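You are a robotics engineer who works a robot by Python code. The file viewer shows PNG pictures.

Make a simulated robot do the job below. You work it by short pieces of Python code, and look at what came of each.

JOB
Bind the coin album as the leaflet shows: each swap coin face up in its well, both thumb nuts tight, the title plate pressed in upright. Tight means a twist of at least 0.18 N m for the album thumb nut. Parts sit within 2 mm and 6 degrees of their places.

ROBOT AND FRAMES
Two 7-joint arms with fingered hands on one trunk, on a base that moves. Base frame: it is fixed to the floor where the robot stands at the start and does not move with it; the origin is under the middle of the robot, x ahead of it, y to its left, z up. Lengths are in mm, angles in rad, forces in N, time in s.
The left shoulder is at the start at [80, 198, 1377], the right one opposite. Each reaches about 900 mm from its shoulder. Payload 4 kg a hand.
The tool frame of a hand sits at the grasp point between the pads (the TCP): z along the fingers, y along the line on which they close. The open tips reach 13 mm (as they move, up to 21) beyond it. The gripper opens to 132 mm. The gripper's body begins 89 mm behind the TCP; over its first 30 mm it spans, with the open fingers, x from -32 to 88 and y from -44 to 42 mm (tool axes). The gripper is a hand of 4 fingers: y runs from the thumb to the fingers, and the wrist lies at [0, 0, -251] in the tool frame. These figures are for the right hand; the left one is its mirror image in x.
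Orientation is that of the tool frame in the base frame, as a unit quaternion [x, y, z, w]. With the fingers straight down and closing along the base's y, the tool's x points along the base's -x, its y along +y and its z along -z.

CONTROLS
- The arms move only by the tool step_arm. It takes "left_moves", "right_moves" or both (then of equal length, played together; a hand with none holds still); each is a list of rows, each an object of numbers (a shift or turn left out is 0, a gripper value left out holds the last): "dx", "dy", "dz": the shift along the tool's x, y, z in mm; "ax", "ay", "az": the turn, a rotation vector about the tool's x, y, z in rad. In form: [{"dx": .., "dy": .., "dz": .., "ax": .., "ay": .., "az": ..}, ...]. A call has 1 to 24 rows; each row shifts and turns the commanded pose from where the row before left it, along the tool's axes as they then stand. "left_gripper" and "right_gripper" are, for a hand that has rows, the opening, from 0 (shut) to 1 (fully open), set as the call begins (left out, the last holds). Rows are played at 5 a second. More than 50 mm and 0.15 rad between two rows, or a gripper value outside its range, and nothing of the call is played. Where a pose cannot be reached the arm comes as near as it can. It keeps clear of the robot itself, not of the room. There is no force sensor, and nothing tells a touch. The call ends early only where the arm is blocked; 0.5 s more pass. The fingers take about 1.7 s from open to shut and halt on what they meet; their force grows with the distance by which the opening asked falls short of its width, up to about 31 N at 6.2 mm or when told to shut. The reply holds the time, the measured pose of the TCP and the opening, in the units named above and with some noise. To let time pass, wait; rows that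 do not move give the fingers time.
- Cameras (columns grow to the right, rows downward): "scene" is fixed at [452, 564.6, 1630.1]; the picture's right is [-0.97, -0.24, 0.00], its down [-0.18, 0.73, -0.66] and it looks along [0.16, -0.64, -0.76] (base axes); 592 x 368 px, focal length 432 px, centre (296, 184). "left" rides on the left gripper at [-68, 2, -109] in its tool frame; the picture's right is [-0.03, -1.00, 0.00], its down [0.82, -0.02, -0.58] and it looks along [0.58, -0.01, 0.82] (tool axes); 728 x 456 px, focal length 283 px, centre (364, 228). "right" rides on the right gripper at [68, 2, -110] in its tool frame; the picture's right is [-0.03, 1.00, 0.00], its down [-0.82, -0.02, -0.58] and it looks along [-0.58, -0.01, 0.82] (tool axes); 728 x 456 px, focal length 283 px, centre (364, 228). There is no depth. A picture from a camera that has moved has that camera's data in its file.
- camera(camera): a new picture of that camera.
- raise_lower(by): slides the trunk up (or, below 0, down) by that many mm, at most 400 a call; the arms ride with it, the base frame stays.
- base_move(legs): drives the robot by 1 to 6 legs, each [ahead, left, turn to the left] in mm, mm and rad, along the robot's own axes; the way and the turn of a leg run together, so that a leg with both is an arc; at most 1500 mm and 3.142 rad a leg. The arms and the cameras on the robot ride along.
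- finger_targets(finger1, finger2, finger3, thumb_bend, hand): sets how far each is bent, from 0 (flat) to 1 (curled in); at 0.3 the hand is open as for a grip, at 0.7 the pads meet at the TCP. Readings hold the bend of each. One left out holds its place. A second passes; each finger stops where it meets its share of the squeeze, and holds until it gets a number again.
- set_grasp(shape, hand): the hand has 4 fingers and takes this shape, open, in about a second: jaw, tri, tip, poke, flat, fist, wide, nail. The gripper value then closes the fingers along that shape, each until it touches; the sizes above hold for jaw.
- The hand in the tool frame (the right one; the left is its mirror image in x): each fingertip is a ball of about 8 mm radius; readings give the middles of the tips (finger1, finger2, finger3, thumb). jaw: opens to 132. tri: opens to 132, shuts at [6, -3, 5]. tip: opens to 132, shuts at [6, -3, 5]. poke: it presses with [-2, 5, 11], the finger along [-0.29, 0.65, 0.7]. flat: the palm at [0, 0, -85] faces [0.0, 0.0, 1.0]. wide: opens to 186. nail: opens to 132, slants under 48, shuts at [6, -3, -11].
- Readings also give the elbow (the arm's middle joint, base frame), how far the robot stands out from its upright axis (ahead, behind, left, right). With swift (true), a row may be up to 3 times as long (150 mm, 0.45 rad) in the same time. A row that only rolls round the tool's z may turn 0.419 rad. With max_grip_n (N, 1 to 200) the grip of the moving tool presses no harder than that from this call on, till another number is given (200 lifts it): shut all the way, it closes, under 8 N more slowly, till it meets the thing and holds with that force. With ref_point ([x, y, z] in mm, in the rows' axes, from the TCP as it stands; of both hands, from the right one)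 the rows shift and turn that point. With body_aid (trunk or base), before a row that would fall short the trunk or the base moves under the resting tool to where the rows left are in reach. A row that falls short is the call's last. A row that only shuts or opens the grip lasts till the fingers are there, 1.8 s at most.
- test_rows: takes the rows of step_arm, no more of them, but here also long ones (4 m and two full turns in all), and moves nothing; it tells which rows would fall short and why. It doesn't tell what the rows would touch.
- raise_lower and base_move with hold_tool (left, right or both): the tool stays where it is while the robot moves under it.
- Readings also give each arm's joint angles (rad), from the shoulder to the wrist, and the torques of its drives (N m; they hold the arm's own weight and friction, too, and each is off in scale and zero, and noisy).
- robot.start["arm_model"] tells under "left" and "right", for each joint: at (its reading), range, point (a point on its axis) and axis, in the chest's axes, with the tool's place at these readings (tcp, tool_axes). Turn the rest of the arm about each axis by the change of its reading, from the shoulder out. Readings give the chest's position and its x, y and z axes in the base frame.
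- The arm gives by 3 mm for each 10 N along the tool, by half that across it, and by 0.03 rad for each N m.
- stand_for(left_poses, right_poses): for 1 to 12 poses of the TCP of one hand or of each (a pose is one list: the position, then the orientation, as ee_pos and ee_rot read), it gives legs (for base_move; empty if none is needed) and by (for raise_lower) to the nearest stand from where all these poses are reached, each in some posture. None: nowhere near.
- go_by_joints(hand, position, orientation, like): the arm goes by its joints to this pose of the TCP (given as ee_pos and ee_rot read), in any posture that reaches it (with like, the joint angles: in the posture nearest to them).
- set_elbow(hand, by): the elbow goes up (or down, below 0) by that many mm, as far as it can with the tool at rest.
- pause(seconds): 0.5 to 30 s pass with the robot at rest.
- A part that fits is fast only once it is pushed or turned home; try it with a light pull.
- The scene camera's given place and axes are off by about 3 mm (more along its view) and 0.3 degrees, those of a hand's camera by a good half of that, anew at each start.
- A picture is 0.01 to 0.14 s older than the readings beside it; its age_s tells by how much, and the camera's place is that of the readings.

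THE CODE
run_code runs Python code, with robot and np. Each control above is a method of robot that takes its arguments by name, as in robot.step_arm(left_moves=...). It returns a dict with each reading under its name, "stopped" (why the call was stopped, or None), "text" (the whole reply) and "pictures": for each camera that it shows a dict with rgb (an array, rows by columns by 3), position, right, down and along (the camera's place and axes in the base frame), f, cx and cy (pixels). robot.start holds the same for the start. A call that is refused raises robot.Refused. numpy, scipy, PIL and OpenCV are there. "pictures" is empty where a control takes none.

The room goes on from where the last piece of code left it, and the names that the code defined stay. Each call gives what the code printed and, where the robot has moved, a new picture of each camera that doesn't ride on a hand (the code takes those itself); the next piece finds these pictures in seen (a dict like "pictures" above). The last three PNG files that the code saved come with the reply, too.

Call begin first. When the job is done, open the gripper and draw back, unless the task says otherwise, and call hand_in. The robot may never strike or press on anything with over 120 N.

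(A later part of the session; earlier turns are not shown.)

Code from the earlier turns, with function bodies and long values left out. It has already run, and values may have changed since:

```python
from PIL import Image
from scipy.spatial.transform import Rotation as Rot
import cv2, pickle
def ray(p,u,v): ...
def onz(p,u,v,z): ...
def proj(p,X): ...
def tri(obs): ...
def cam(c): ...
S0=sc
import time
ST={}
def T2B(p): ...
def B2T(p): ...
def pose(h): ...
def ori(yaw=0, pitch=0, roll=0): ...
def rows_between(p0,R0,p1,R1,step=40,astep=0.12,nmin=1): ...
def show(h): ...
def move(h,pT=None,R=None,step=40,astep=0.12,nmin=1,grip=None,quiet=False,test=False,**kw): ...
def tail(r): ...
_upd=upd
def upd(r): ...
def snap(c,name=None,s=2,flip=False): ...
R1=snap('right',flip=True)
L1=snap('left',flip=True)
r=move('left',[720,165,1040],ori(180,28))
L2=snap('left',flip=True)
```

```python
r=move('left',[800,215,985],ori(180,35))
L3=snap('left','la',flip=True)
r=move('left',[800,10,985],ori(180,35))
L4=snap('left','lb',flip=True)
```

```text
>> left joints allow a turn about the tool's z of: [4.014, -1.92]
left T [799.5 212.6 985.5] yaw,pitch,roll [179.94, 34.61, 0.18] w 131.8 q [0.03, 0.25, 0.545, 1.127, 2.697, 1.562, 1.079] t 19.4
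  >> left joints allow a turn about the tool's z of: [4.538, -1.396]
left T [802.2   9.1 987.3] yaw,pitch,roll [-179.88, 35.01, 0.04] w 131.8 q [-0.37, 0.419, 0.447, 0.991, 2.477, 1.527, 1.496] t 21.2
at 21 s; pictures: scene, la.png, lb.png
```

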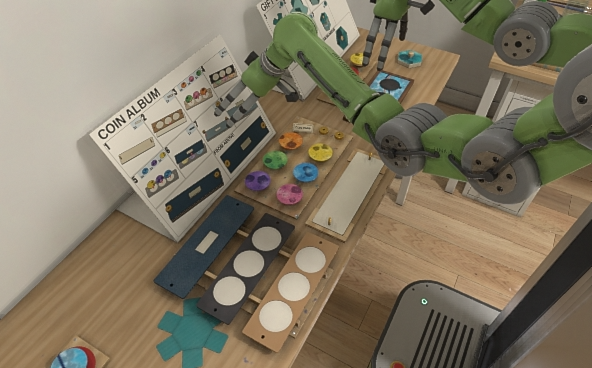

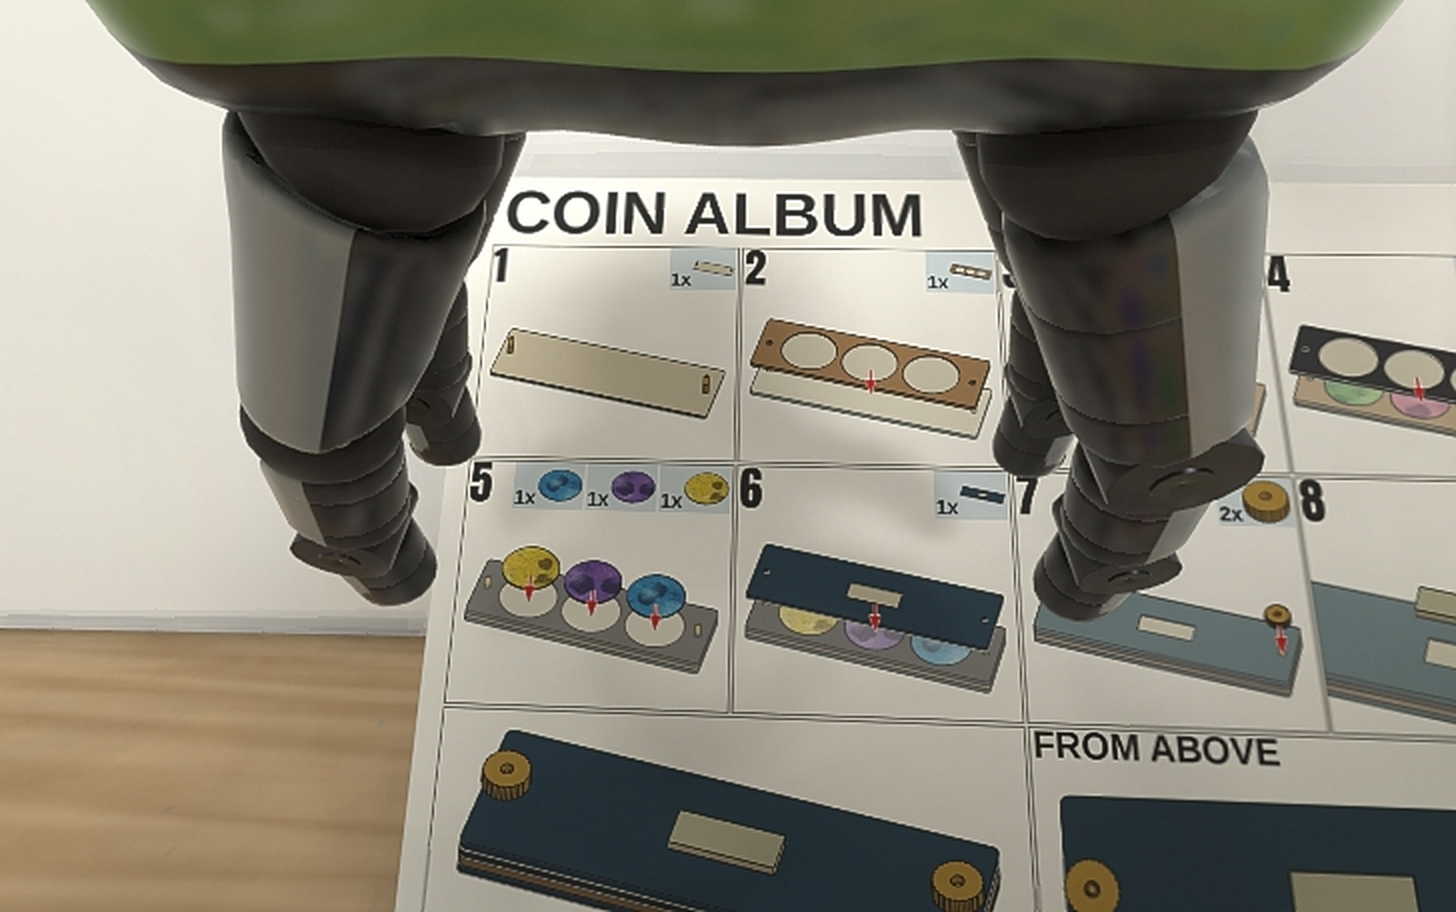

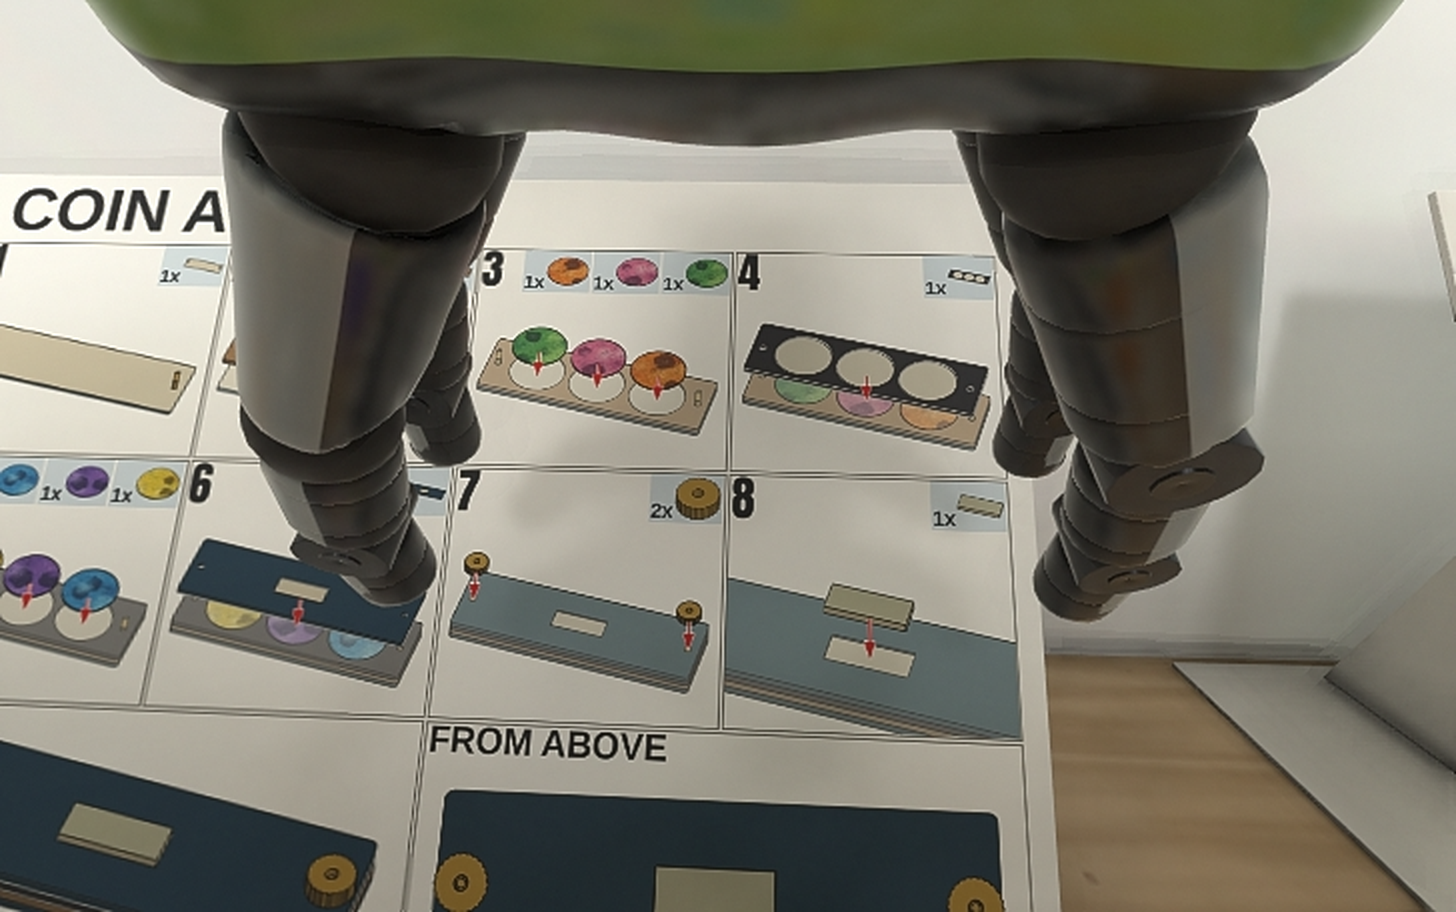

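```python
pickle.dump(dict(L1=L1,L2=L2,L3=L3,L4=L4,R1=R1,S0=S0),open('early.pkl','wb'))
r=move('left',[700,60,1030],ori(180,15))
r=move('left',[580,60,960],ori(180,0))
def upd(r):
    _upd(r)
    keys=('clock','left_','right_','trunk travel','robot x','stands out','chest ','left joints allow','right joints allow')
    t=[l for l in r['text'].split('\n') if not l.startswith(keys)]
    if t: print('  >>',' | '.join(t))
    return r
for i in range(3):
    upd(robot.step_arm(left_moves=[dict(dx=0)]));show('left')
for d in [dict(dx=2),dict(dx=2),dict(dx=-2),dict(dx=-2),dict(dy=1),dict(dy=1),dict(dy=-1),dict(dy=-1),dict(dz=1),dict(dz=-1)]:
    upd(robot.step_arm(left_moves=[d]));print(d,end=' ');show('left')
p=cam('left');print(repr(p['position'].tolist()),p['along'].tolist(),p['right'].tolist(),p['f'])
```

```text
>> left joints allow a turn about the tool's z of: [4.189, -2.094]
left T [ 699.6   59.9 1027.4] yaw,pitch,roll [180.0, 15.08, -0.06] w 131.8 q [-0.286, 0.216, 0.81, 1.044, 2.238, 2.285, 0.997] t 23.1
  >> left joints allow a turn about the tool's z of: [4.189, -2.269]
left T [576.3  61.5 959.8] yaw,pitch,roll [-179.99, -0.02, 0.11] w 131.8 q [-0.328, -0.106, 0.972, 1.098, 2.1, 2.571, 0.855] t 24.5
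left T [576.5  61.6 959.8] yaw,pitch,roll [-179.99, -0.02, 0.11] w 131.8 q [-0.326, -0.106, 0.972, 1.098, 2.098, 2.573, 0.853] t 24.8
left T [576.3  61.6 959.9] yaw,pitch,roll [-179.99, -0.02, 0.11] w 131.8 q [-0.326, -0.106, 0.972, 1.098, 2.098, 2.573, 0.853] t 25.1
left T [576.5  61.6 959.8] yaw,pitch,roll [-179.99, -0.14, 0.21] w 131.8 q [-0.326, -0.106, 0.972, 1.096, 2.098, 2.573, 0.853] t 25.4
{'dx': 2} left T [580.3  59.6 960. ] yaw,pitch,roll [-179.99, -0.14, 0.21] w 131.8 q [-0.325, -0.093, 0.963, 1.089, 2.103, 2.567, 0.855] t 26.0
{'dx': 2} left T [581.9  61.5 959.8] yaw,pitch,roll [-179.99, -0.14, 0.21] w 131.8 q [-0.323, -0.086, 0.958, 1.084, 2.105, 2.564, 0.855] t 26.4
{'dx': -2} left T [579.4  60.9 959.8] yaw,pitch,roll [-179.99, -0.02, 0.11] w 131.8 q [-0.323, -0.093, 0.96, 1.093, 2.105, 2.564, 0.857] t 26.9
{'dx': -2} left T [578.   60.6 960.2] yaw,pitch,roll [-179.99, -0.02, 0.11] w 131.8 q [-0.323, -0.101, 0.967, 1.096, 2.101, 2.567, 0.853] t 27.4
{'dy': 1} left T [578.   59.8 960.5] yaw,pitch,roll [-179.99, -0.14, 0.21] w 131.8 q [-0.326, -0.098, 0.963, 1.094, 2.101, 2.567, 0.857] t 28.2
{'dy': 1} left T [578.   59.8 960.5] yaw,pitch,roll [-179.99, -0.14, 0.21] w 131.8 q [-0.326, -0.098, 0.963, 1.094, 2.101, 2.567, 0.857] t 28.5
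{'dy': -1} left T [578.   59.8 960.5] yaw,pitch,roll [-179.99, -0.14, 0.21] w 131.8 q [-0.326, -0.098, 0.963, 1.094, 2.101, 2.567, 0.857] t 28.8
{'dy': -1} left T [577.4  61.9 959.4] yaw,pitch,roll [-179.99, -0.14, 0.21] w 131.8 q [-0.323, -0.105, 0.967, 1.098, 2.101, 2.569, 0.852] t 29.5
{'dz': 1} left T [578.8  62.  958.3] yaw,pitch,roll [-179.99, -0.14, 0.21] w 131.8 q [-0.323, -0.101, 0.962, 1.1, 2.105, 2.564, 0.855] t 30.1
{'dz': -1} left T [577.9  61.9 960.4] yaw,pitch,roll [-179.99, -0.02, 0.11] w 131.8 q [-0.321, -0.101, 0.965, 1.096, 2.101, 2.567, 0.852] t 30.5
[509.0, -76.0, 1070.4] [0.5603, -0.1363, -0.817] [0.2401, 0.9708, 0.0028] 283.4
at 31 s; pictures: scene
```

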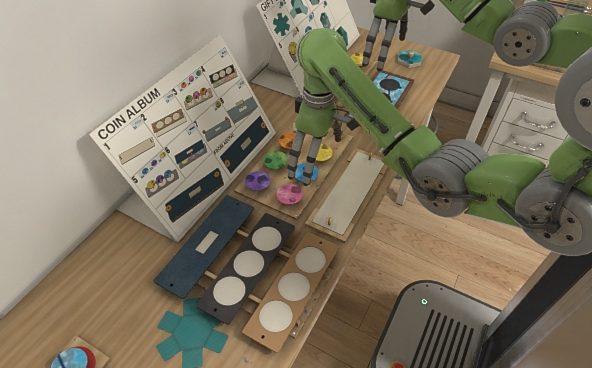

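```python
PICS=[]
def rec(h,tag=''):
    upd(robot.pause(seconds=0.5))
    p=cam(h);p=dict(p);p['h']=h;p['tag']=tag;p['ee']=pose(h);p['st']=dict(ST);PICS.append(p);return p
def sheet(ps,name,cols=3,s=1.0,flip=True):
    ims=[Image.fromarray(p['rgb']) for p in ps]
    if flip: ims=[i.rotate(180) for i in ims]
    w,hh=int(ims[0].width*s),int(ims[0].height*s)
    S=Image.new('RGB',(w*cols,hh*((len(ims)+cols-1)//cols)))
    for i,im in enumerate(ims): S.paste(im.resize((w,hh),Image.LANCZOS),((i%cols)*w,(i//cols)*hh))
    S.save(name+'.png')
plan=[(540,0,930,180,0),(530,100,900,180,-10),(560,300,930,180,0),(640,300,930,180,-10),(720,300,940,180,-20),(640,300,950,90,0),(600,150,950,90,0),(540,60,920,90,0),(640,60,930,90,0),(680,30,930,180,-15),(620,-90,920,180,0),(560,-60,920,270,0),(620,120,940,270,0),(560,200,940,270,0)]
for u,v,z,y,pt in plan:
    r=move('left',[u,v,z],ori(y,pt))
    rec('left','survey')
sheet(PICS[:9],'a',s=0.9);sheet(PICS[9:],'b',s=0.9)
```

```text
left T [537.3  -0.1 930.2] yaw,pitch,roll [-179.99, -0.14, 0.21] w 131.8 q [-0.496, -0.11, 0.834, 1.201, 2.157, 2.496, 1.082] t 31.5
left T [535.1  99.1 899.1] yaw,pitch,roll [179.97, -10.05, -0.19] w 131.8 q [-0.236, -0.155, 0.887, 1.063, 2.152, 2.567, 0.78] t 33.6
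left T [560.1 299.4 930. ] yaw,pitch,roll [-179.99, -0.0, -0.0] w 131.8 q [0.255, -0.225, 0.963, 1.157, 2.21, 2.428, 0.382] t 36.4
left T [640.  301.3 927.2] yaw,pitch,roll [179.83, -10.08, 0.05] w 131.8 q [0.199, 0.328, 0.698, 0.693, 2.182, 2.419, 0.436] t 38.7
  >> left hand out of reach, approached as far as the arm can: row 3 (row 3: the arm is stretched; short by 19.0 mm and 0.035 rad)
left T [701.8 299.3 938.6] yaw,pitch,roll [-179.41, -17.61, -0.37] w 131.8 q [0.168, 1.239, -0.093, 0.19, 2.433, 2.005, 0.75] t 40.8
left T [637.5 300.5 950. ] yaw,pitch,roll [89.93, 0.07, 0.09] w 131.8 q [0.213, 0.014, 1.164, 0.543, 2.407, 2.126, -0.949] t 44.6
left T [604.6 150.4 951.2] yaw,pitch,roll [89.77, 0.23, 0.11] w 131.8 q [-0.11, -0.202, 1.243, 0.756, 2.335, 2.243, -0.698] t 46.9
left T [535.5  61.5 918.8] yaw,pitch,roll [90.19, -0.02, 0.16] w 131.8 q [-0.36, -0.387, 1.201, 0.976, 2.339, 2.239, -0.438] t 48.6
left T [639.4  58.9 933. ] yaw,pitch,roll [89.77, -0.32, -0.04] w 131.8 q [-0.288, 0.106, 0.969, 0.679, 2.375, 2.187, -0.485] t 50.2
left T [682.5  30.8 927.3] yaw,pitch,roll [179.77, -14.83, 0.01] w 131.8 q [-0.283, 0.901, 0.166, 0.443, 2.447, 2.187, 1.086] t 54.3
left T [619.6 -93.1 919.7] yaw,pitch,roll [-179.76, -0.1, -0.13] w 131.8 q [-0.572, 0.463, 0.421, 0.876, 2.374, 2.189, 1.377] t 56.8
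left T [558.2 -56.8 918.7] yaw,pitch,roll [-89.65, 0.07, 0.09] w 131.8 q [-0.581, 0.218, 0.417, 1.279, 2.182, 2.466, 2.768] t 60.6
left T [618.6 117.8 937.1] yaw,pitch,roll [-89.91, 0.02, -0.16] w 131.8 q [-0.175, 0.148, 0.548, 1.262, 2.114, 2.557, 2.288] t 63.0
left T [560.3 198.9 943. ] yaw,pitch,roll [-89.91, 0.04, -0.32] w 131.8 q [0.009, -0.145, 0.731, 1.415, 2.03, 2.663, 2.019] t 64.5
at 65 s; pictures: scene, a.png, b.png
```

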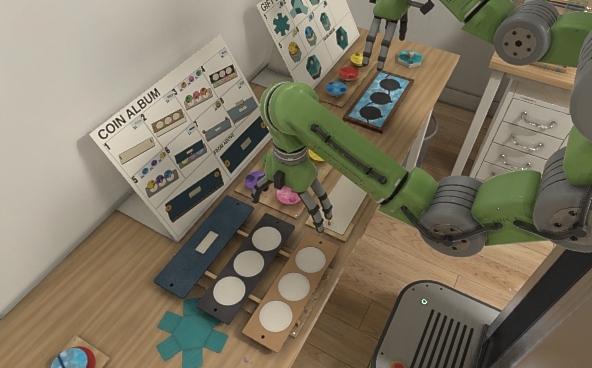

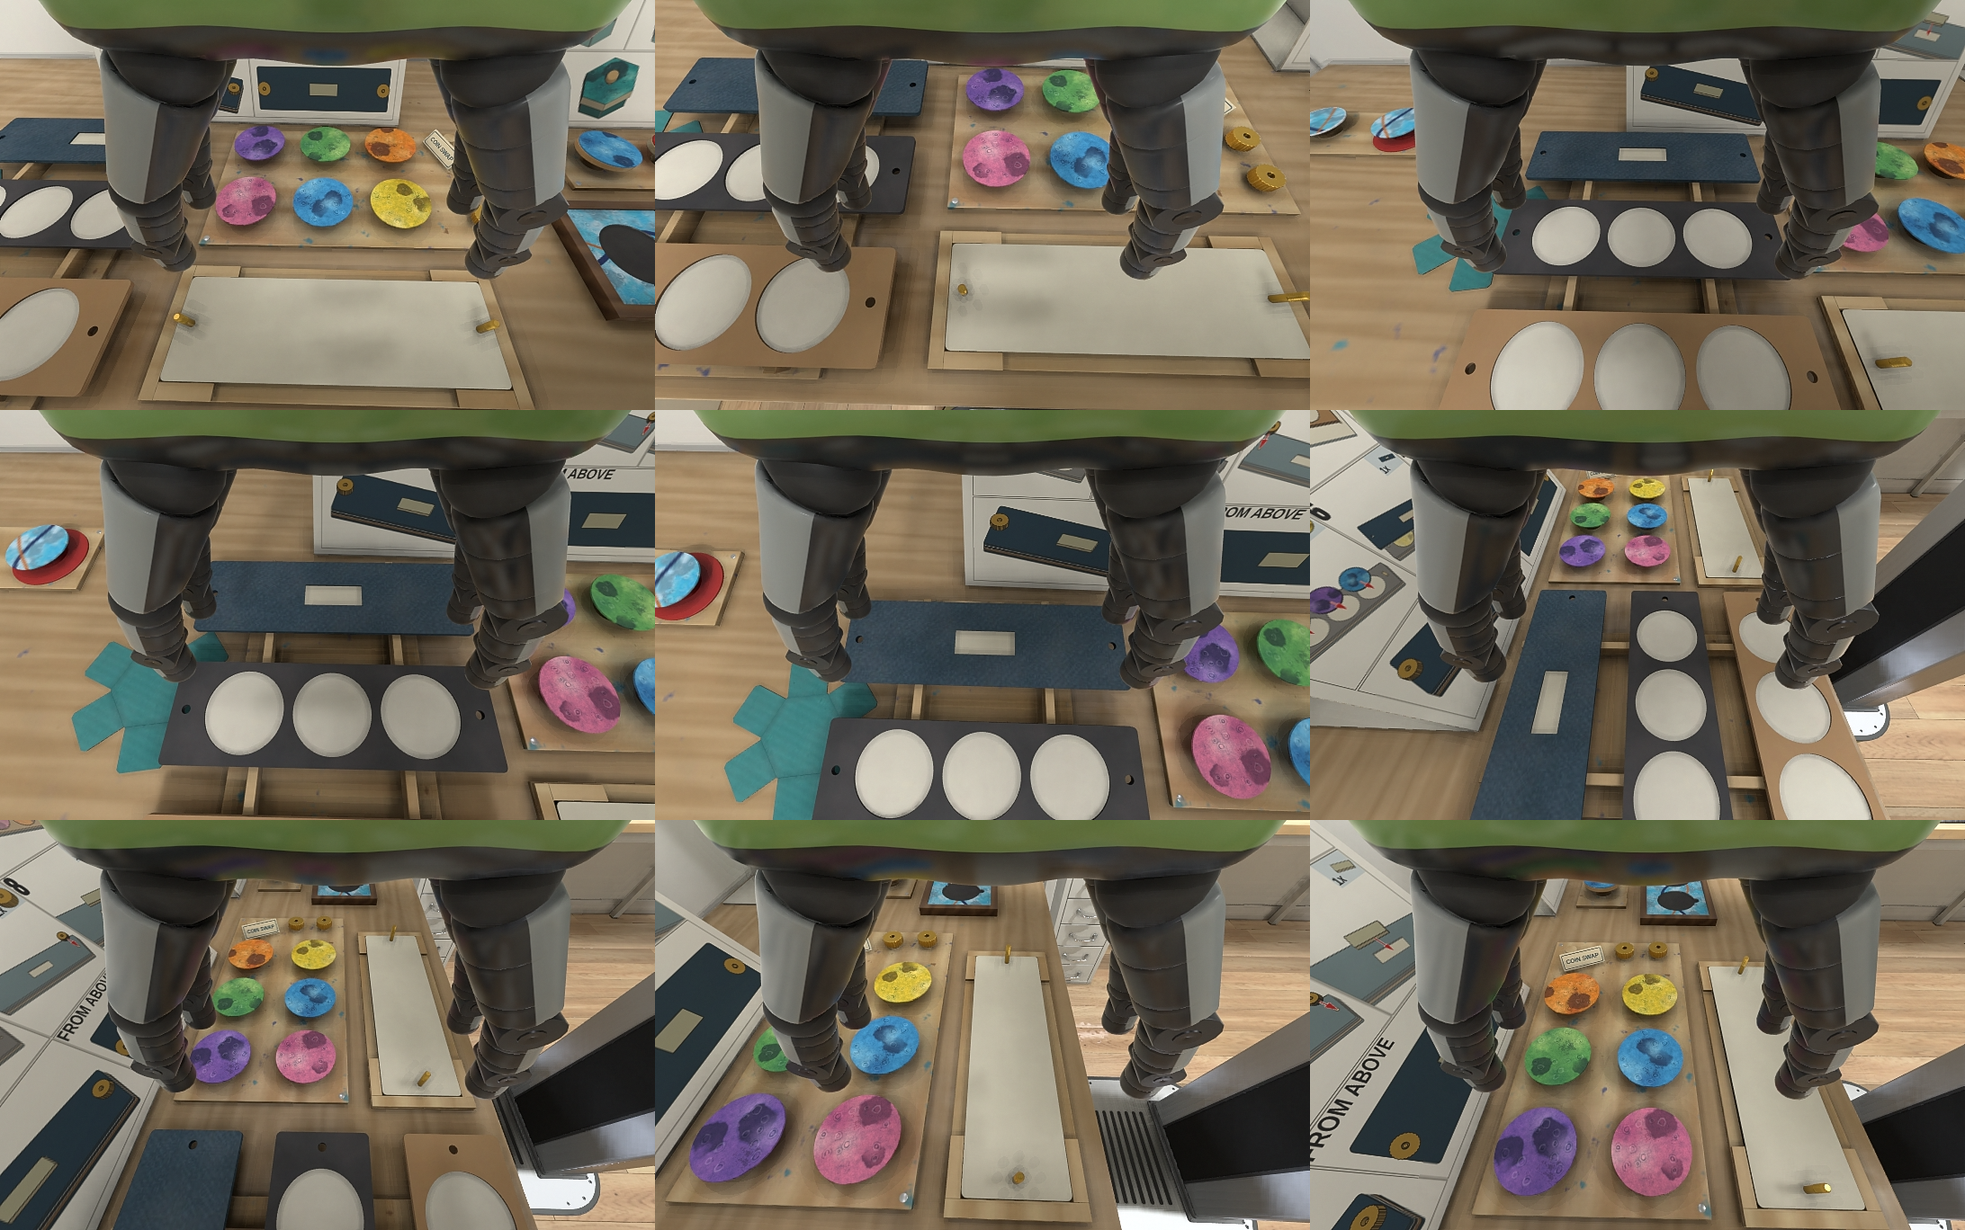

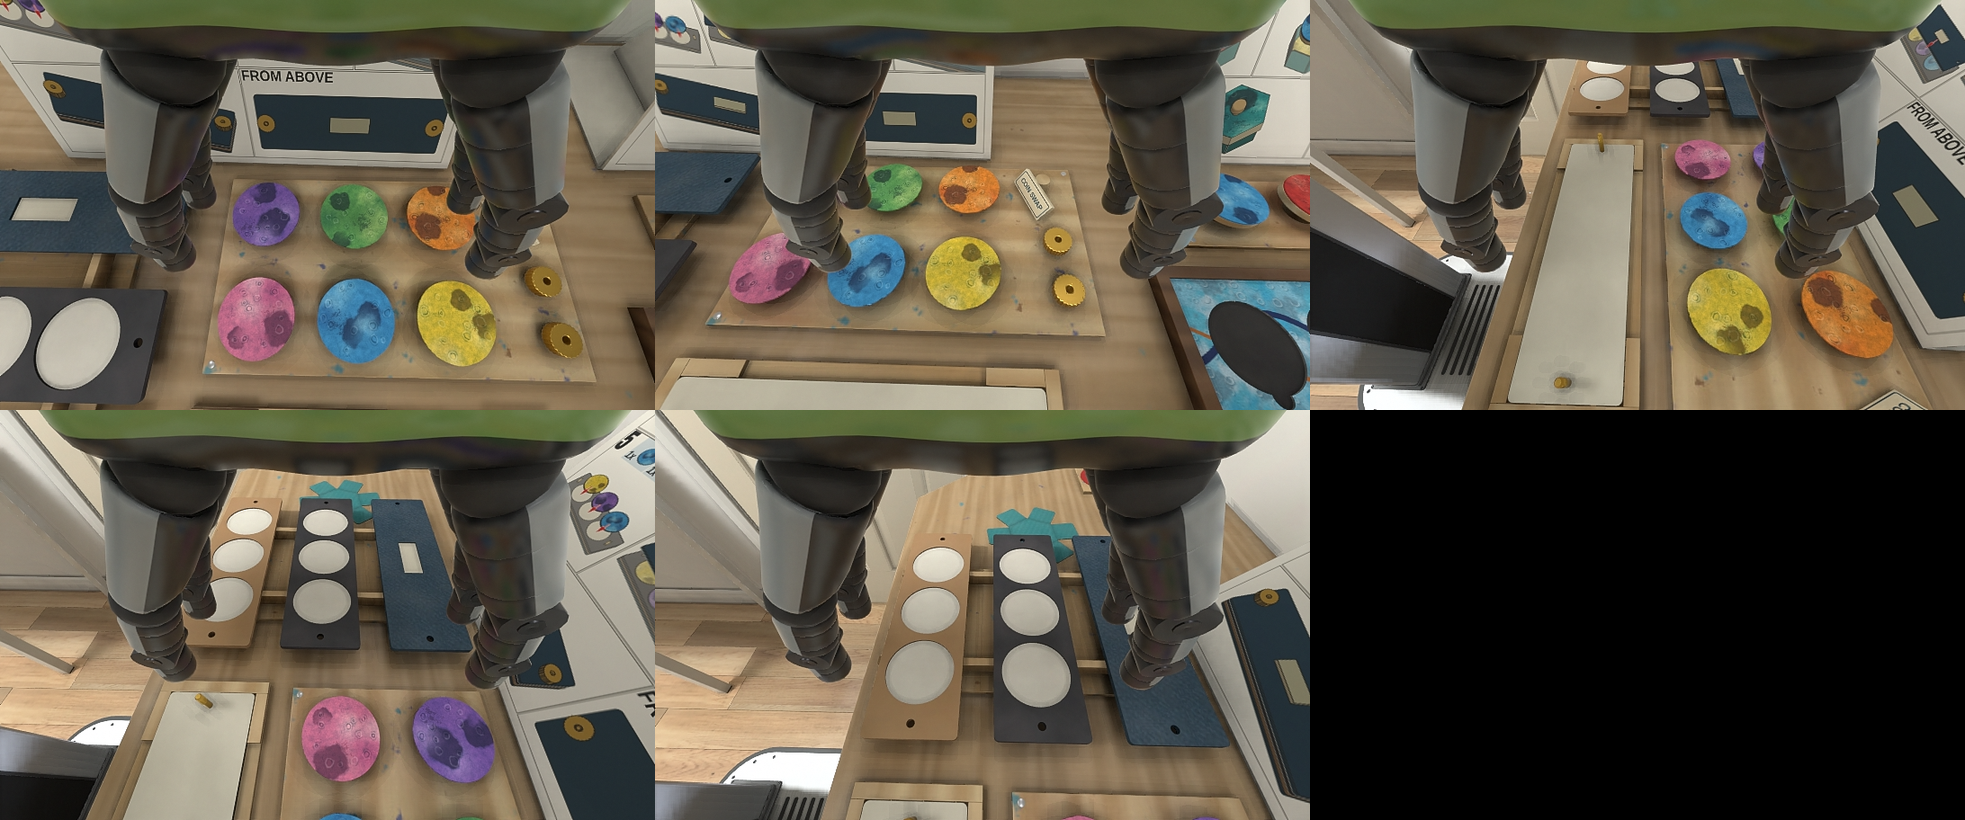

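```python
r=move('left',[580,380,1000],ori(180,0))
n0=len(PICS)
plan=[(600,-170,930,0,0),(670,-170,890,0,-10),(680,-30,920,0,-10),(540,0,930,0,0),(540,-110,890,0,-10),(560,60,920,90,0),(620,-60,920,90,0),(660,-150,890,90,0),(660,-150,890,30,0),(640,-170,900,-60,0),(560,-110,910,-90,0),(600,30,930,-90,0)]
for u,v,z,y,pt in plan:
    r=move('right',[u,v,z],ori(y,pt))
    rec('right','survey')
sheet(PICS[n0:n0+6],'a',s=0.9);sheet(PICS[n0+6:],'b',s=0.9)
```

```text
left T [579.  382.1 997.2] yaw,pitch,roll [179.9, -0.18, -0.37] w 131.8 q [0.426, -0.084, 1.171, 0.841, 2.159, 2.505, 0.154] t 68.2
right T [ 597.6 -172.5  926. ] yaw,pitch,roll [-0.33, -0.01, 0.11] w 132.1 q [-0.054, -0.098, 0.862, 1.103, 2.251, 2.375, 0.738] t 69.5
right T [ 667.9 -171.3  891.5] yaw,pitch,roll [0.07, -10.07, -0.08] w 132.1 q [-0.047, 0.475, 0.483, 0.653, 2.349, 2.238, 0.819] t 71.8
right T [681.9 -31.1 919.8] yaw,pitch,roll [0.1, -9.8, -0.28] w 132.1 q [-0.288, 0.71, 0.312, 0.574, 2.414, 2.196, 1.091] t 74.2
right T [540.2  -0.2 930.4] yaw,pitch,roll [0.01, -0.13, 0.1] w 132.1 q [-0.487, -0.091, 0.78, 1.229, 2.185, 2.47, 1.1] t 76.1
right T [ 540.8 -111.2  889.5] yaw,pitch,roll [0.06, -9.63, 0.21] w 132.1 q [-0.202, -0.108, 0.78, 1.114, 2.166, 2.543, 0.771] t 78.3
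right T [562.1  62.7 917.6] yaw,pitch,roll [89.77, -0.39, -0.13] w 132.1 q [-0.583, 0.072, 0.813, 0.915, 2.327, 2.265, -0.23] t 82.2
right T [618.6 -59.3 919.5] yaw,pitch,roll [90.19, -0.0, -0.0] w 132.1 q [-0.297, 0.045, 0.852, 0.897, 2.334, 2.248, -0.513] t 84.0
right T [ 662.1 -152.   889.7] yaw,pitch,roll [90.19, 0.09, -0.07] w 132.1 q [-0.089, 0.194, 0.705, 0.792, 2.433, 2.082, -0.62] t 85.6
right T [ 659.8 -148.5  891.3] yaw,pitch,roll [30.12, -0.15, 0.06] w 132.1 q [-0.098, 0.22, 0.597, 0.918, 2.393, 2.155, 0.394] t 88.2
right T [ 638.3 -169.4  899.8] yaw,pitch,roll [-60.32, -0.04, -0.11] w 132.1 q [-0.058, 0.187, 0.487, 1.155, 2.292, 2.309, 1.834] t 91.9
right T [ 560.6 -109.4  911. ] yaw,pitch,roll [-90.39, 0.09, -0.07] w 132.1 q [-0.218, -0.059, 0.56, 1.445, 2.135, 2.525, 2.363] t 93.9
right T [600.3  32.8 930.5] yaw,pitch,roll [-90.23, 0.02, -0.16] w 132.1 q [-0.487, 0.302, 0.386, 1.218, 2.194, 2.447, 2.688] t 95.6
at 96 s; pictures: scene, a.png, b.png
```

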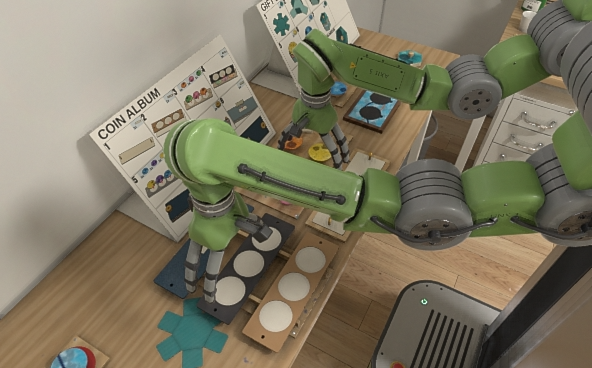

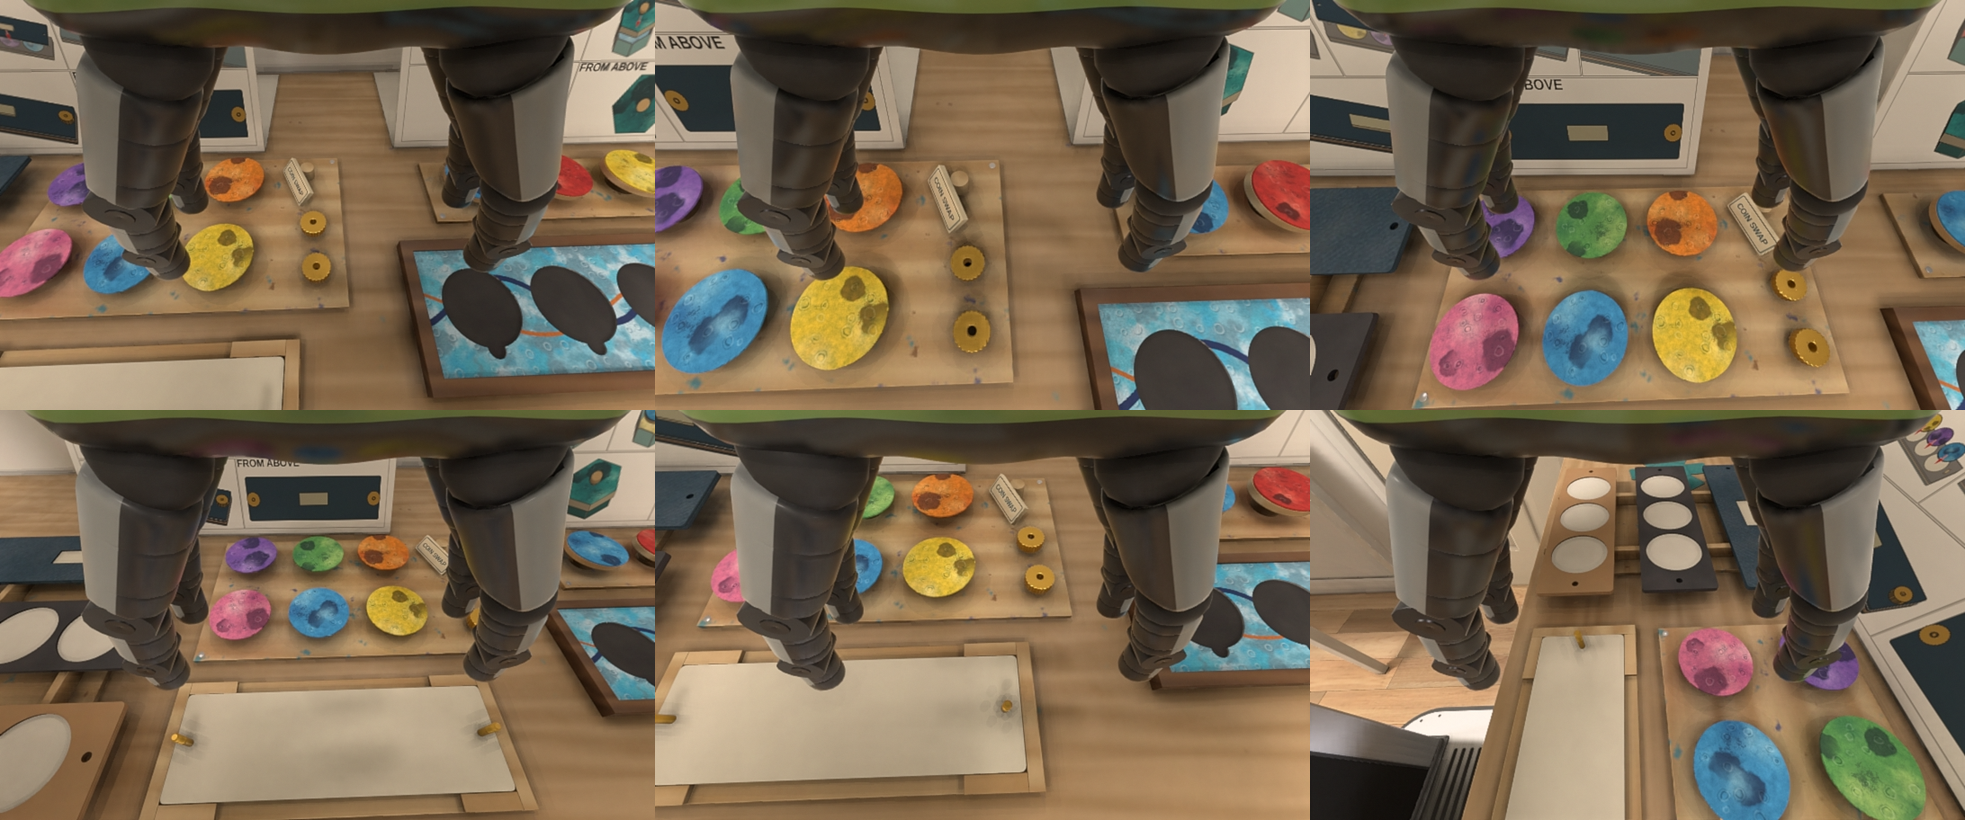

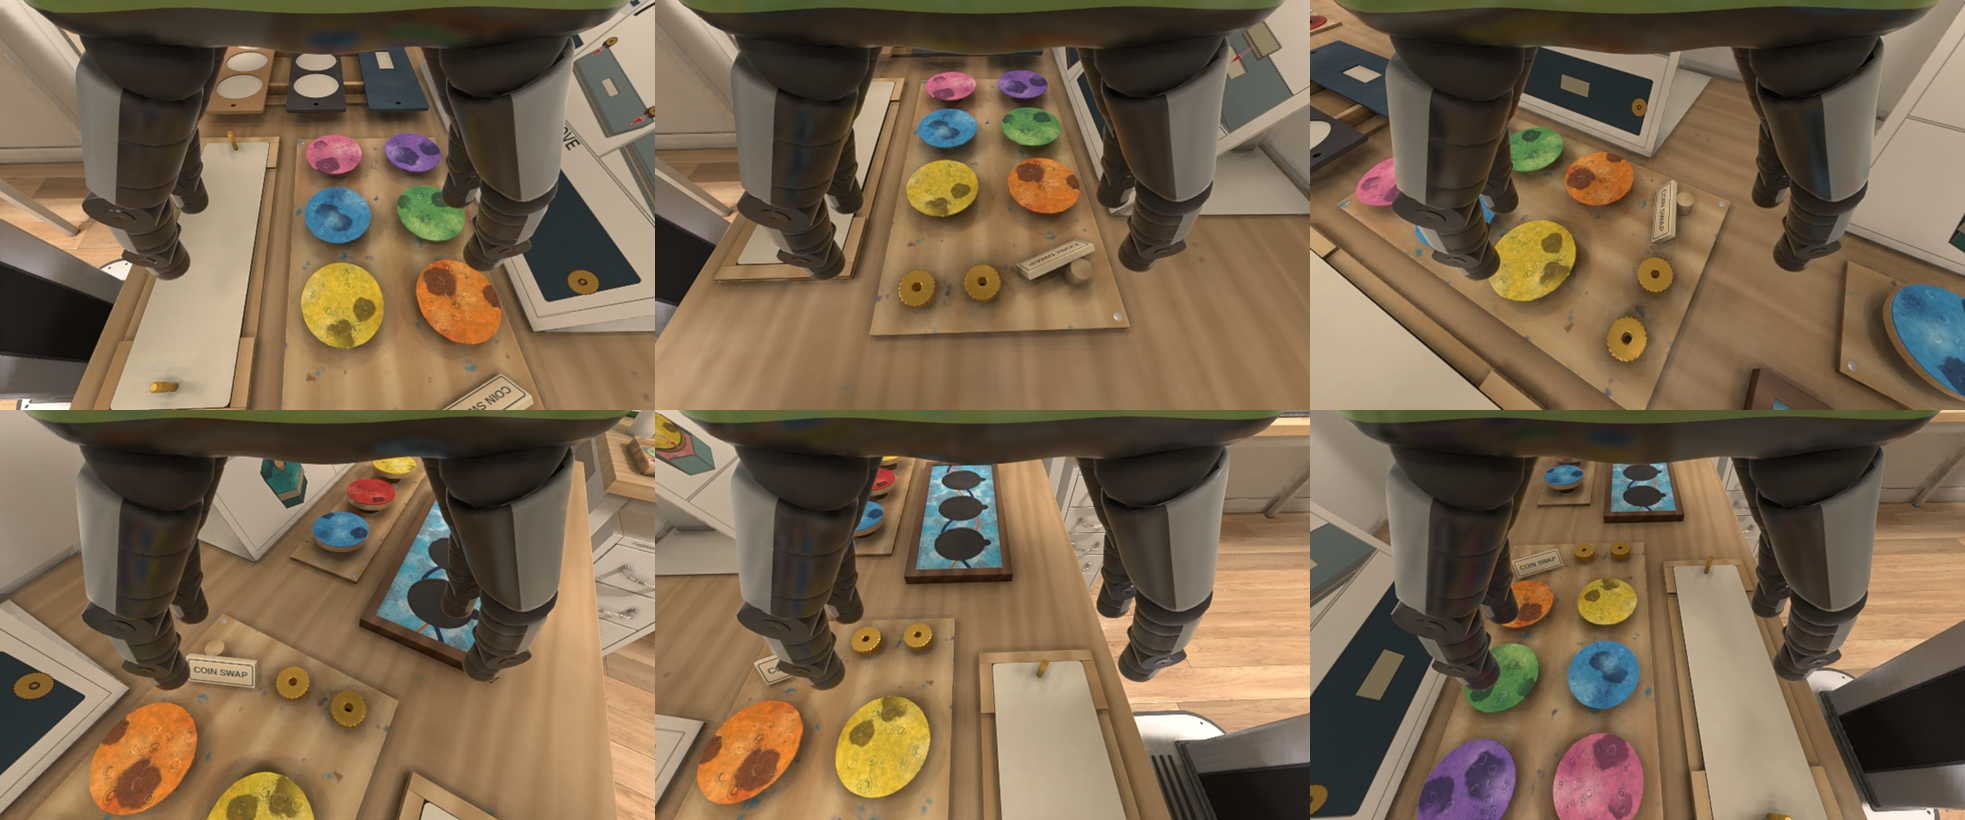

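```python
pickle.dump(PICS,open('pics.pkl','wb'))
def crop(p,X,half=50,s=6,flip=True,T=True):
    uv=proj(p,T2B(X) if T else X)[0];u,v=int(round(uv[0])),int(round(uv[1]))
    im=Image.fromarray(p['rgb']).crop((u-half,v-half,u+half,v+half)).resize((2*half*s,2*half*s),Image.BICUBIC)
    return im.rotate(180) if flip else im
def grid(ims,name,cols=3):
    w,hh=ims[0].size
    S=Image.new('RGB',(w*cols,hh*((len(ims)+cols-1)//cols)))
    for i,im in enumerate(ims): S.paste(im,((i%cols)*w,(i//cols)*hh))
    S.save(name+'.png')
grid([crop(PICS[i],[715,-160,815],60,5) for i in (n0+1,n0+7,n0+8,n0+9,10,8)],'a')
# hand masks
MASK={}
for h in ('left','right'):
    st=np.stack([cv2.cvtColor(p['rgb'],cv2.COLOR_RGB2GRAY) for p in PICS if p['h']==h]).astype(np.float32)
    m=np.ones((456,728),np.uint8)*255
    if h=='left':
        polys=[[(0,0),(1456,0),(1400,40),(1270,120),(1280,470),(1200,600),(1100,635),(1020,600),(1020,490),(980,460),(990,280),(945,150),(540,150),(480,290),(495,460),(440,490),(450,590),(380,620),(280,570),(225,440),(210,120),(110,60)]]
    else:
        polys=[[(0,0),(1456,0),(1400,40),(1290,90),(1260,440),(1190,560),(1090,620),(1020,590),(1020,480),(970,450),(985,280),(930,130),(520,130),(465,290),(480,470),(430,500),(435,610),(370,635),(260,590),(170,470),(155,120),(90,60)]]
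    for P in polys: cv2.fillPoly(m,[np.array([[728-x/2,456-y/2] for x,y in P],np.int32)],0)
    MASK[h]=m
sift=cv2.SIFT_create(nfeatures=4000,contrastThreshold=0.015)
def feats(p):
    g=cv2.cvtColor(p['rgb'],cv2.COLOR_RGB2GRAY)
    k,d=sift.detectAndCompute(g,MASK[p['h']])
    return np.array([x.pt for x in k]),d
F=[feats(p) for p in PICS]
print([len(f[0]) for f in F])
```

```text
[677, 520, 507, 503, 523, 558, 700, 699, 861, 774, 770, 778, 637, 520, 1167, 1150, 1133, 890, 711, 936, 1013, 758, 886, 1041, 1157, 1005]
at 96 s; pictures: a.png
```

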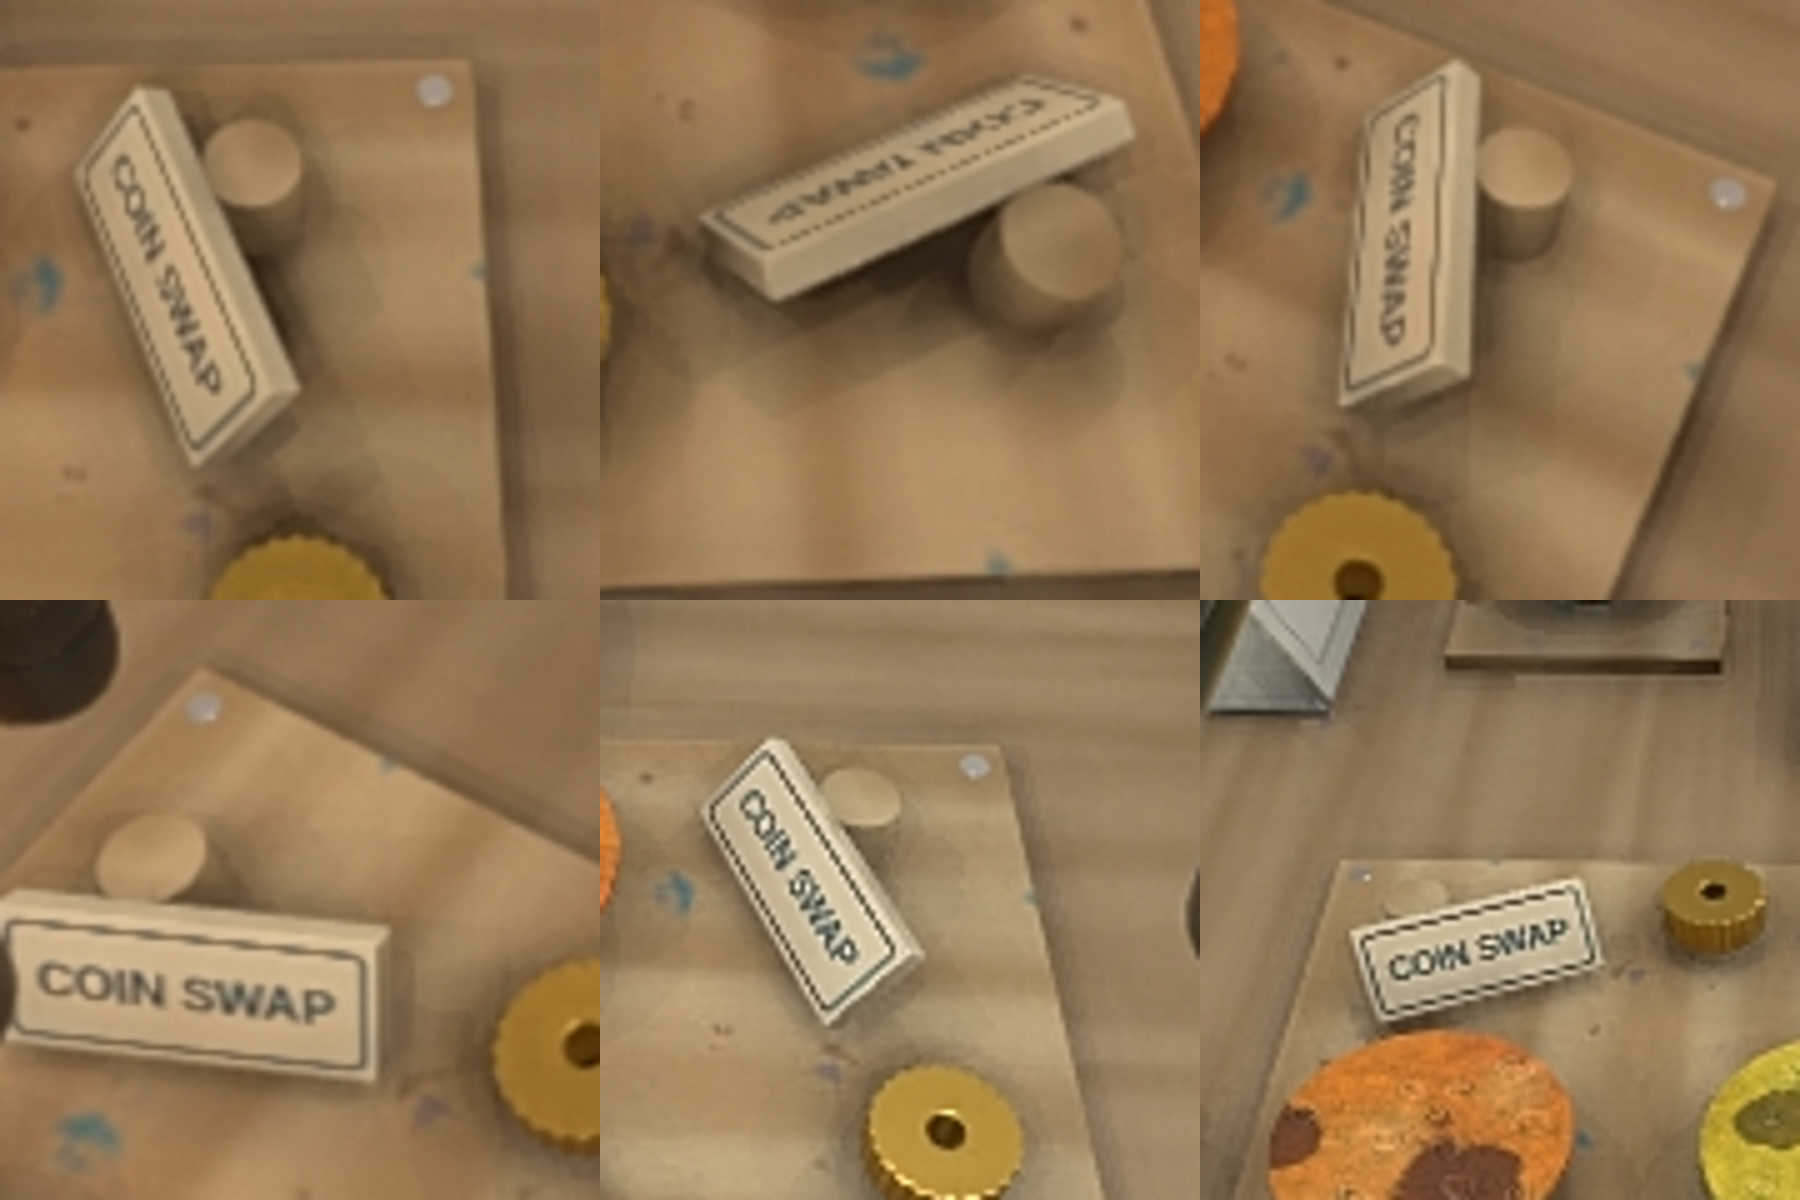

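```python
from scipy.optimize import least_squares
from scipy.sparse import lil_matrix
def camR(p):
    M=np.stack([p['right'],p['down'],p['along']],1);U,_,Vt=np.linalg.svd(M);return U@Vt
bf=cv2.BFMatcher()
def pairmatch(pi,pj,fi,fj,tol=5):
    ms=bf.knnMatch(fi[1],fj[1],k=2)
    ms=[m for m,n in ms if m.distance<0.8*n.distance]
    if not ms: return []
    a=np.array([m.queryIdx for m in ms]);b=np.array([m.trainIdx for m in ms])
    def rays(p,uv):
        d=np.c_[(uv[:,0]+0.5-p['cx'])/p['f'],(uv[:,1]+0.5-p['cy'])/p['f'],np.ones(len(uv))]@camR(p).T
        return d/np.linalg.norm(d,axis=1,keepdims=True)
    da=rays(pi,fi[0][a]);db=rays(pj,fj[0][b]);t=pj['position']-pi['position']
    n=np.cross(da,db);nn=np.linalg.norm(n,axis=1)
    s=np.einsum('ij,ij->i',np.cross(t,db),n)/nn**2;s2=np.einsum('ij,ij->i',np.cross(t,da),n)/nn**2
    gap=np.abs(n@t)/nn
    X=pi['position']+da*s[:,None]
    ok=(s>60)&(s2>60)&(s<600)&(gap<2+0.012*s)&(X[:,2]>785)&(X[:,2]<1070)&(nn>0.08)
    return list(zip(a[ok],b[ok]))
par={}
def find(x):
    while par.setdefault(x,x)!=x: par[x]=par[par[x]];x=par[x]
    return x
N=len(PICS)
for i in range(N):
    for j in range(i+1,N):
        for a,b in pairmatch(PICS[i],PICS[j],F[i],F[j]):
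            ka=(i,tuple(np.round(F[i][0][a],2)));kb=(j,tuple(np.round(F[j][0][b],2)))
            par[find(ka)]=find(kb)
tr={}
for k in list(par): tr.setdefault(find(k),[]).append(k)
tracks=[]
for t in tr.values():
    if len(t)<3 or len({i for i,_ in t})<len(t): continue
    X,res=tri([(PICS[i],u+0.5,v+0.5) for i,(u,v) in t])
    if np.abs(res).max()<7: tracks.append((X,t))
print(len(tracks),sum(len(t) for _,t in tracks),np.bincount([i for _,t in tracks for i,_ in t]))
def runBA(tracks,sp=0.7,sr=0.002,fitk=True):
    ci=np.array([i for _,t in tracks for i,_ in t]);pi=np.array([k for k,(_,t) in enumerate(tracks) for _ in t]);uv=np.array([x for _,t in tracks for _,x in t],float)+0.5
    hs=np.array([0 if p['h']=='left' else 1 for p in PICS[:N]])
    C0=np.array([p['position'] for p in PICS[:N]]);R0_=np.array([camR(p) for p in PICS[:N]])
    M=len(tracks)
    def unpack(x): return x[:20].reshape(2,10),x[20:20+6*N].reshape(N,6),x[20+6*N:].reshape(M,3)
    def fun(x):
        g,d,X=unpack(x)
        Rg=Rot.from_rotvec(g[:,3:6]*1e-3).as_matrix()
        Rn=Rot.from_rotvec(d[:,3:]*1e-3).as_matrix()@R0_
        C=C0+d[:,:3]+np.einsum('nij,nj->ni',Rn,g[hs,:3]);R=Rn@Rg[hs]
        Y=np.einsum('nji,nj->ni',R[ci],X[pi]-C[ci]);xy=Y[:,:2]/Y[:,2:]
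        gg=g[hs[ci]];r2=(xy**2).sum(1)
        pr=xy*((283.4+gg[:,6])*(1+gg[:,7]*1e-3*r2))[:,None]+[364,228]+gg[:,8:10]
        return np.r_[(pr-uv).ravel()/0.4,(d[:,:3]/sp).ravel(),(d[:,3:]*1e-3/sr).ravel(),(g/np.array([3,3,3,6,6,6,2,20,1,1] if fitk else [3,3,3,6,6,6,.01,.01,.01,.01])).ravel()]
    x0=np.r_[np.zeros(20+6*N),np.array([X for X,_ in tracks]).ravel()]
    def jac(x):
        f0=fun(x);J=np.zeros((len(f0),len(x)));no=2*len(ci)
        for k in range(20+6*N):
            y=x.copy();y[k]+=1e-3;J[:,k]=(fun(y)-f0)/1e-3
        for a in range(3):
            y=x.copy();y[20+6*N+a::3]+=1e-3;df=(fun(y)-f0)/1e-3
            J[np.arange(no),20+6*N+3*np.repeat(pi,2)+a]=df[:no]
        return f0,J
    import scipy.sparse as sps, scipy.sparse.linalg as spl
    x=x0;no=2*len(ci)
    for it in range(10):
        f0,J=jac(x);w=np.ones(len(f0));e=np.linalg.norm(f0[:no].reshape(-1,2),axis=1)
        w[:no]=np.repeat(1/np.sqrt(1+(e/(1.5 if it>2 else 6))**2),2)
        Js=sps.csr_matrix(J*w[:,None]);H=(Js.T@Js+1e-6*sps.eye(len(x))).tocsc()
        x=x-spl.spsolve(H,Js.T@(f0*w))
    e=np.linalg.norm(fun(x)[:no].reshape(-1,2),axis=1)*0.4
    cov=spl.spsolve(H,np.eye(len(x))[:,:20])[:20]
    return unpack(x),e,np.sqrt(np.diag(cov)).reshape(2,10)
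t0=time.time()
(g,d,X),e,sd=runBA(tracks)
np.set_printoptions(precision=2)
print(time.time()-t0,np.median(e),np.percentile(e,90));print(g);print(sd);print(d)
```

```text
731 3718 [134  84  38  66  81  41 116 115 190 231 218 168 101  26 199 237 274 170 142 132 225 109 165 140 146 170]
12.962403059005737 0.21395704085547437 0.8959433496724669
[[ 1.62  0.74 -1.75 -0.86 -1.07  2.21 -0.14 -0.26  0.27 -0.02]
 [-0.06  0.53  0.88  0.39 -0.62  2.37 -0.26  0.01  0.27  0.13]]
[[0.26 0.76 1.24 1.11 0.84 1.   0.5  0.39 0.14 0.31]
 [0.26 0.77 1.22 1.15 0.88 1.03 0.51 0.36 0.12 0.3 ]]
[[-0.66 -0.42  0.87 -0.19  1.21  0.6 ]
 [ 1.17 -0.45 -0.09 -0.1  -0.77 -0.27]
 [-0.93  0.56 -0.01  0.34  1.57 -1.03]
 [-0.26  0.21 -0.63  2.29  0.05 -0.93]
 [ 0.24  0.46 -0.49  0.69 -0.91 -0.92]
 [-0.06 -0.3  -0.15  0.16  1.18 -0.15]
 [ 0.08 -0.93  0.5  -0.11 -0.43  0.42]
 [-0.2  -0.34  0.12 -1.92  1.18  0.72]
 [ 0.41  0.23  0.01 -0.97  0.11 -0.19]
 [-0.13 -1.08  0.4   0.41 -0.76 -0.07]
 [-0.98 -0.76  0.4  -0.73  0.09  1.21]
 [-1.06 -0.52 -0.23 -0.22 -0.5  -0.92]
 [ 0.04 -0.1  -0.95 -0.66 -0.55 -0.  ]
 [-0.36  0.67  0.1  -1.47  0.04  0.38]
 [ 0.48 -0.1   0.49 -0.58 -0.79 -0.38]
 [-0.64 -0.78  0.34  0.96  0.85  0.26]
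 [-0.43 -0.1   0.09  0.71  0.62 -0.22]
 [-0.02  0.55 -0.27 -0.75 -0.69  0.75]
 [-0.21  0.51 -0.6  -1.61  0.6   0.02]
 [ 1.12 -0.09 -0.72  1.79  0.93 -0.07]
 [ 0.67  0.52 -0.03  0.21 -0.   -0.47]
 [ 0.28  0.65 -0.15 -0.13 -0.91 -0.67]
 [ 0.08  0.73 -0.16  0.12 -0.78  0.41]
 [ 0.35  0.2  -0.5  -0.26 -0.48  1.  ]
 [ 1.26  0.5   0.26  0.81 -0.98 -2.13]
 [-0.26  0.2   1.4   1.67 -0.38  1.32]]
at 96 s; pictures: none, as the robot has not moved
```

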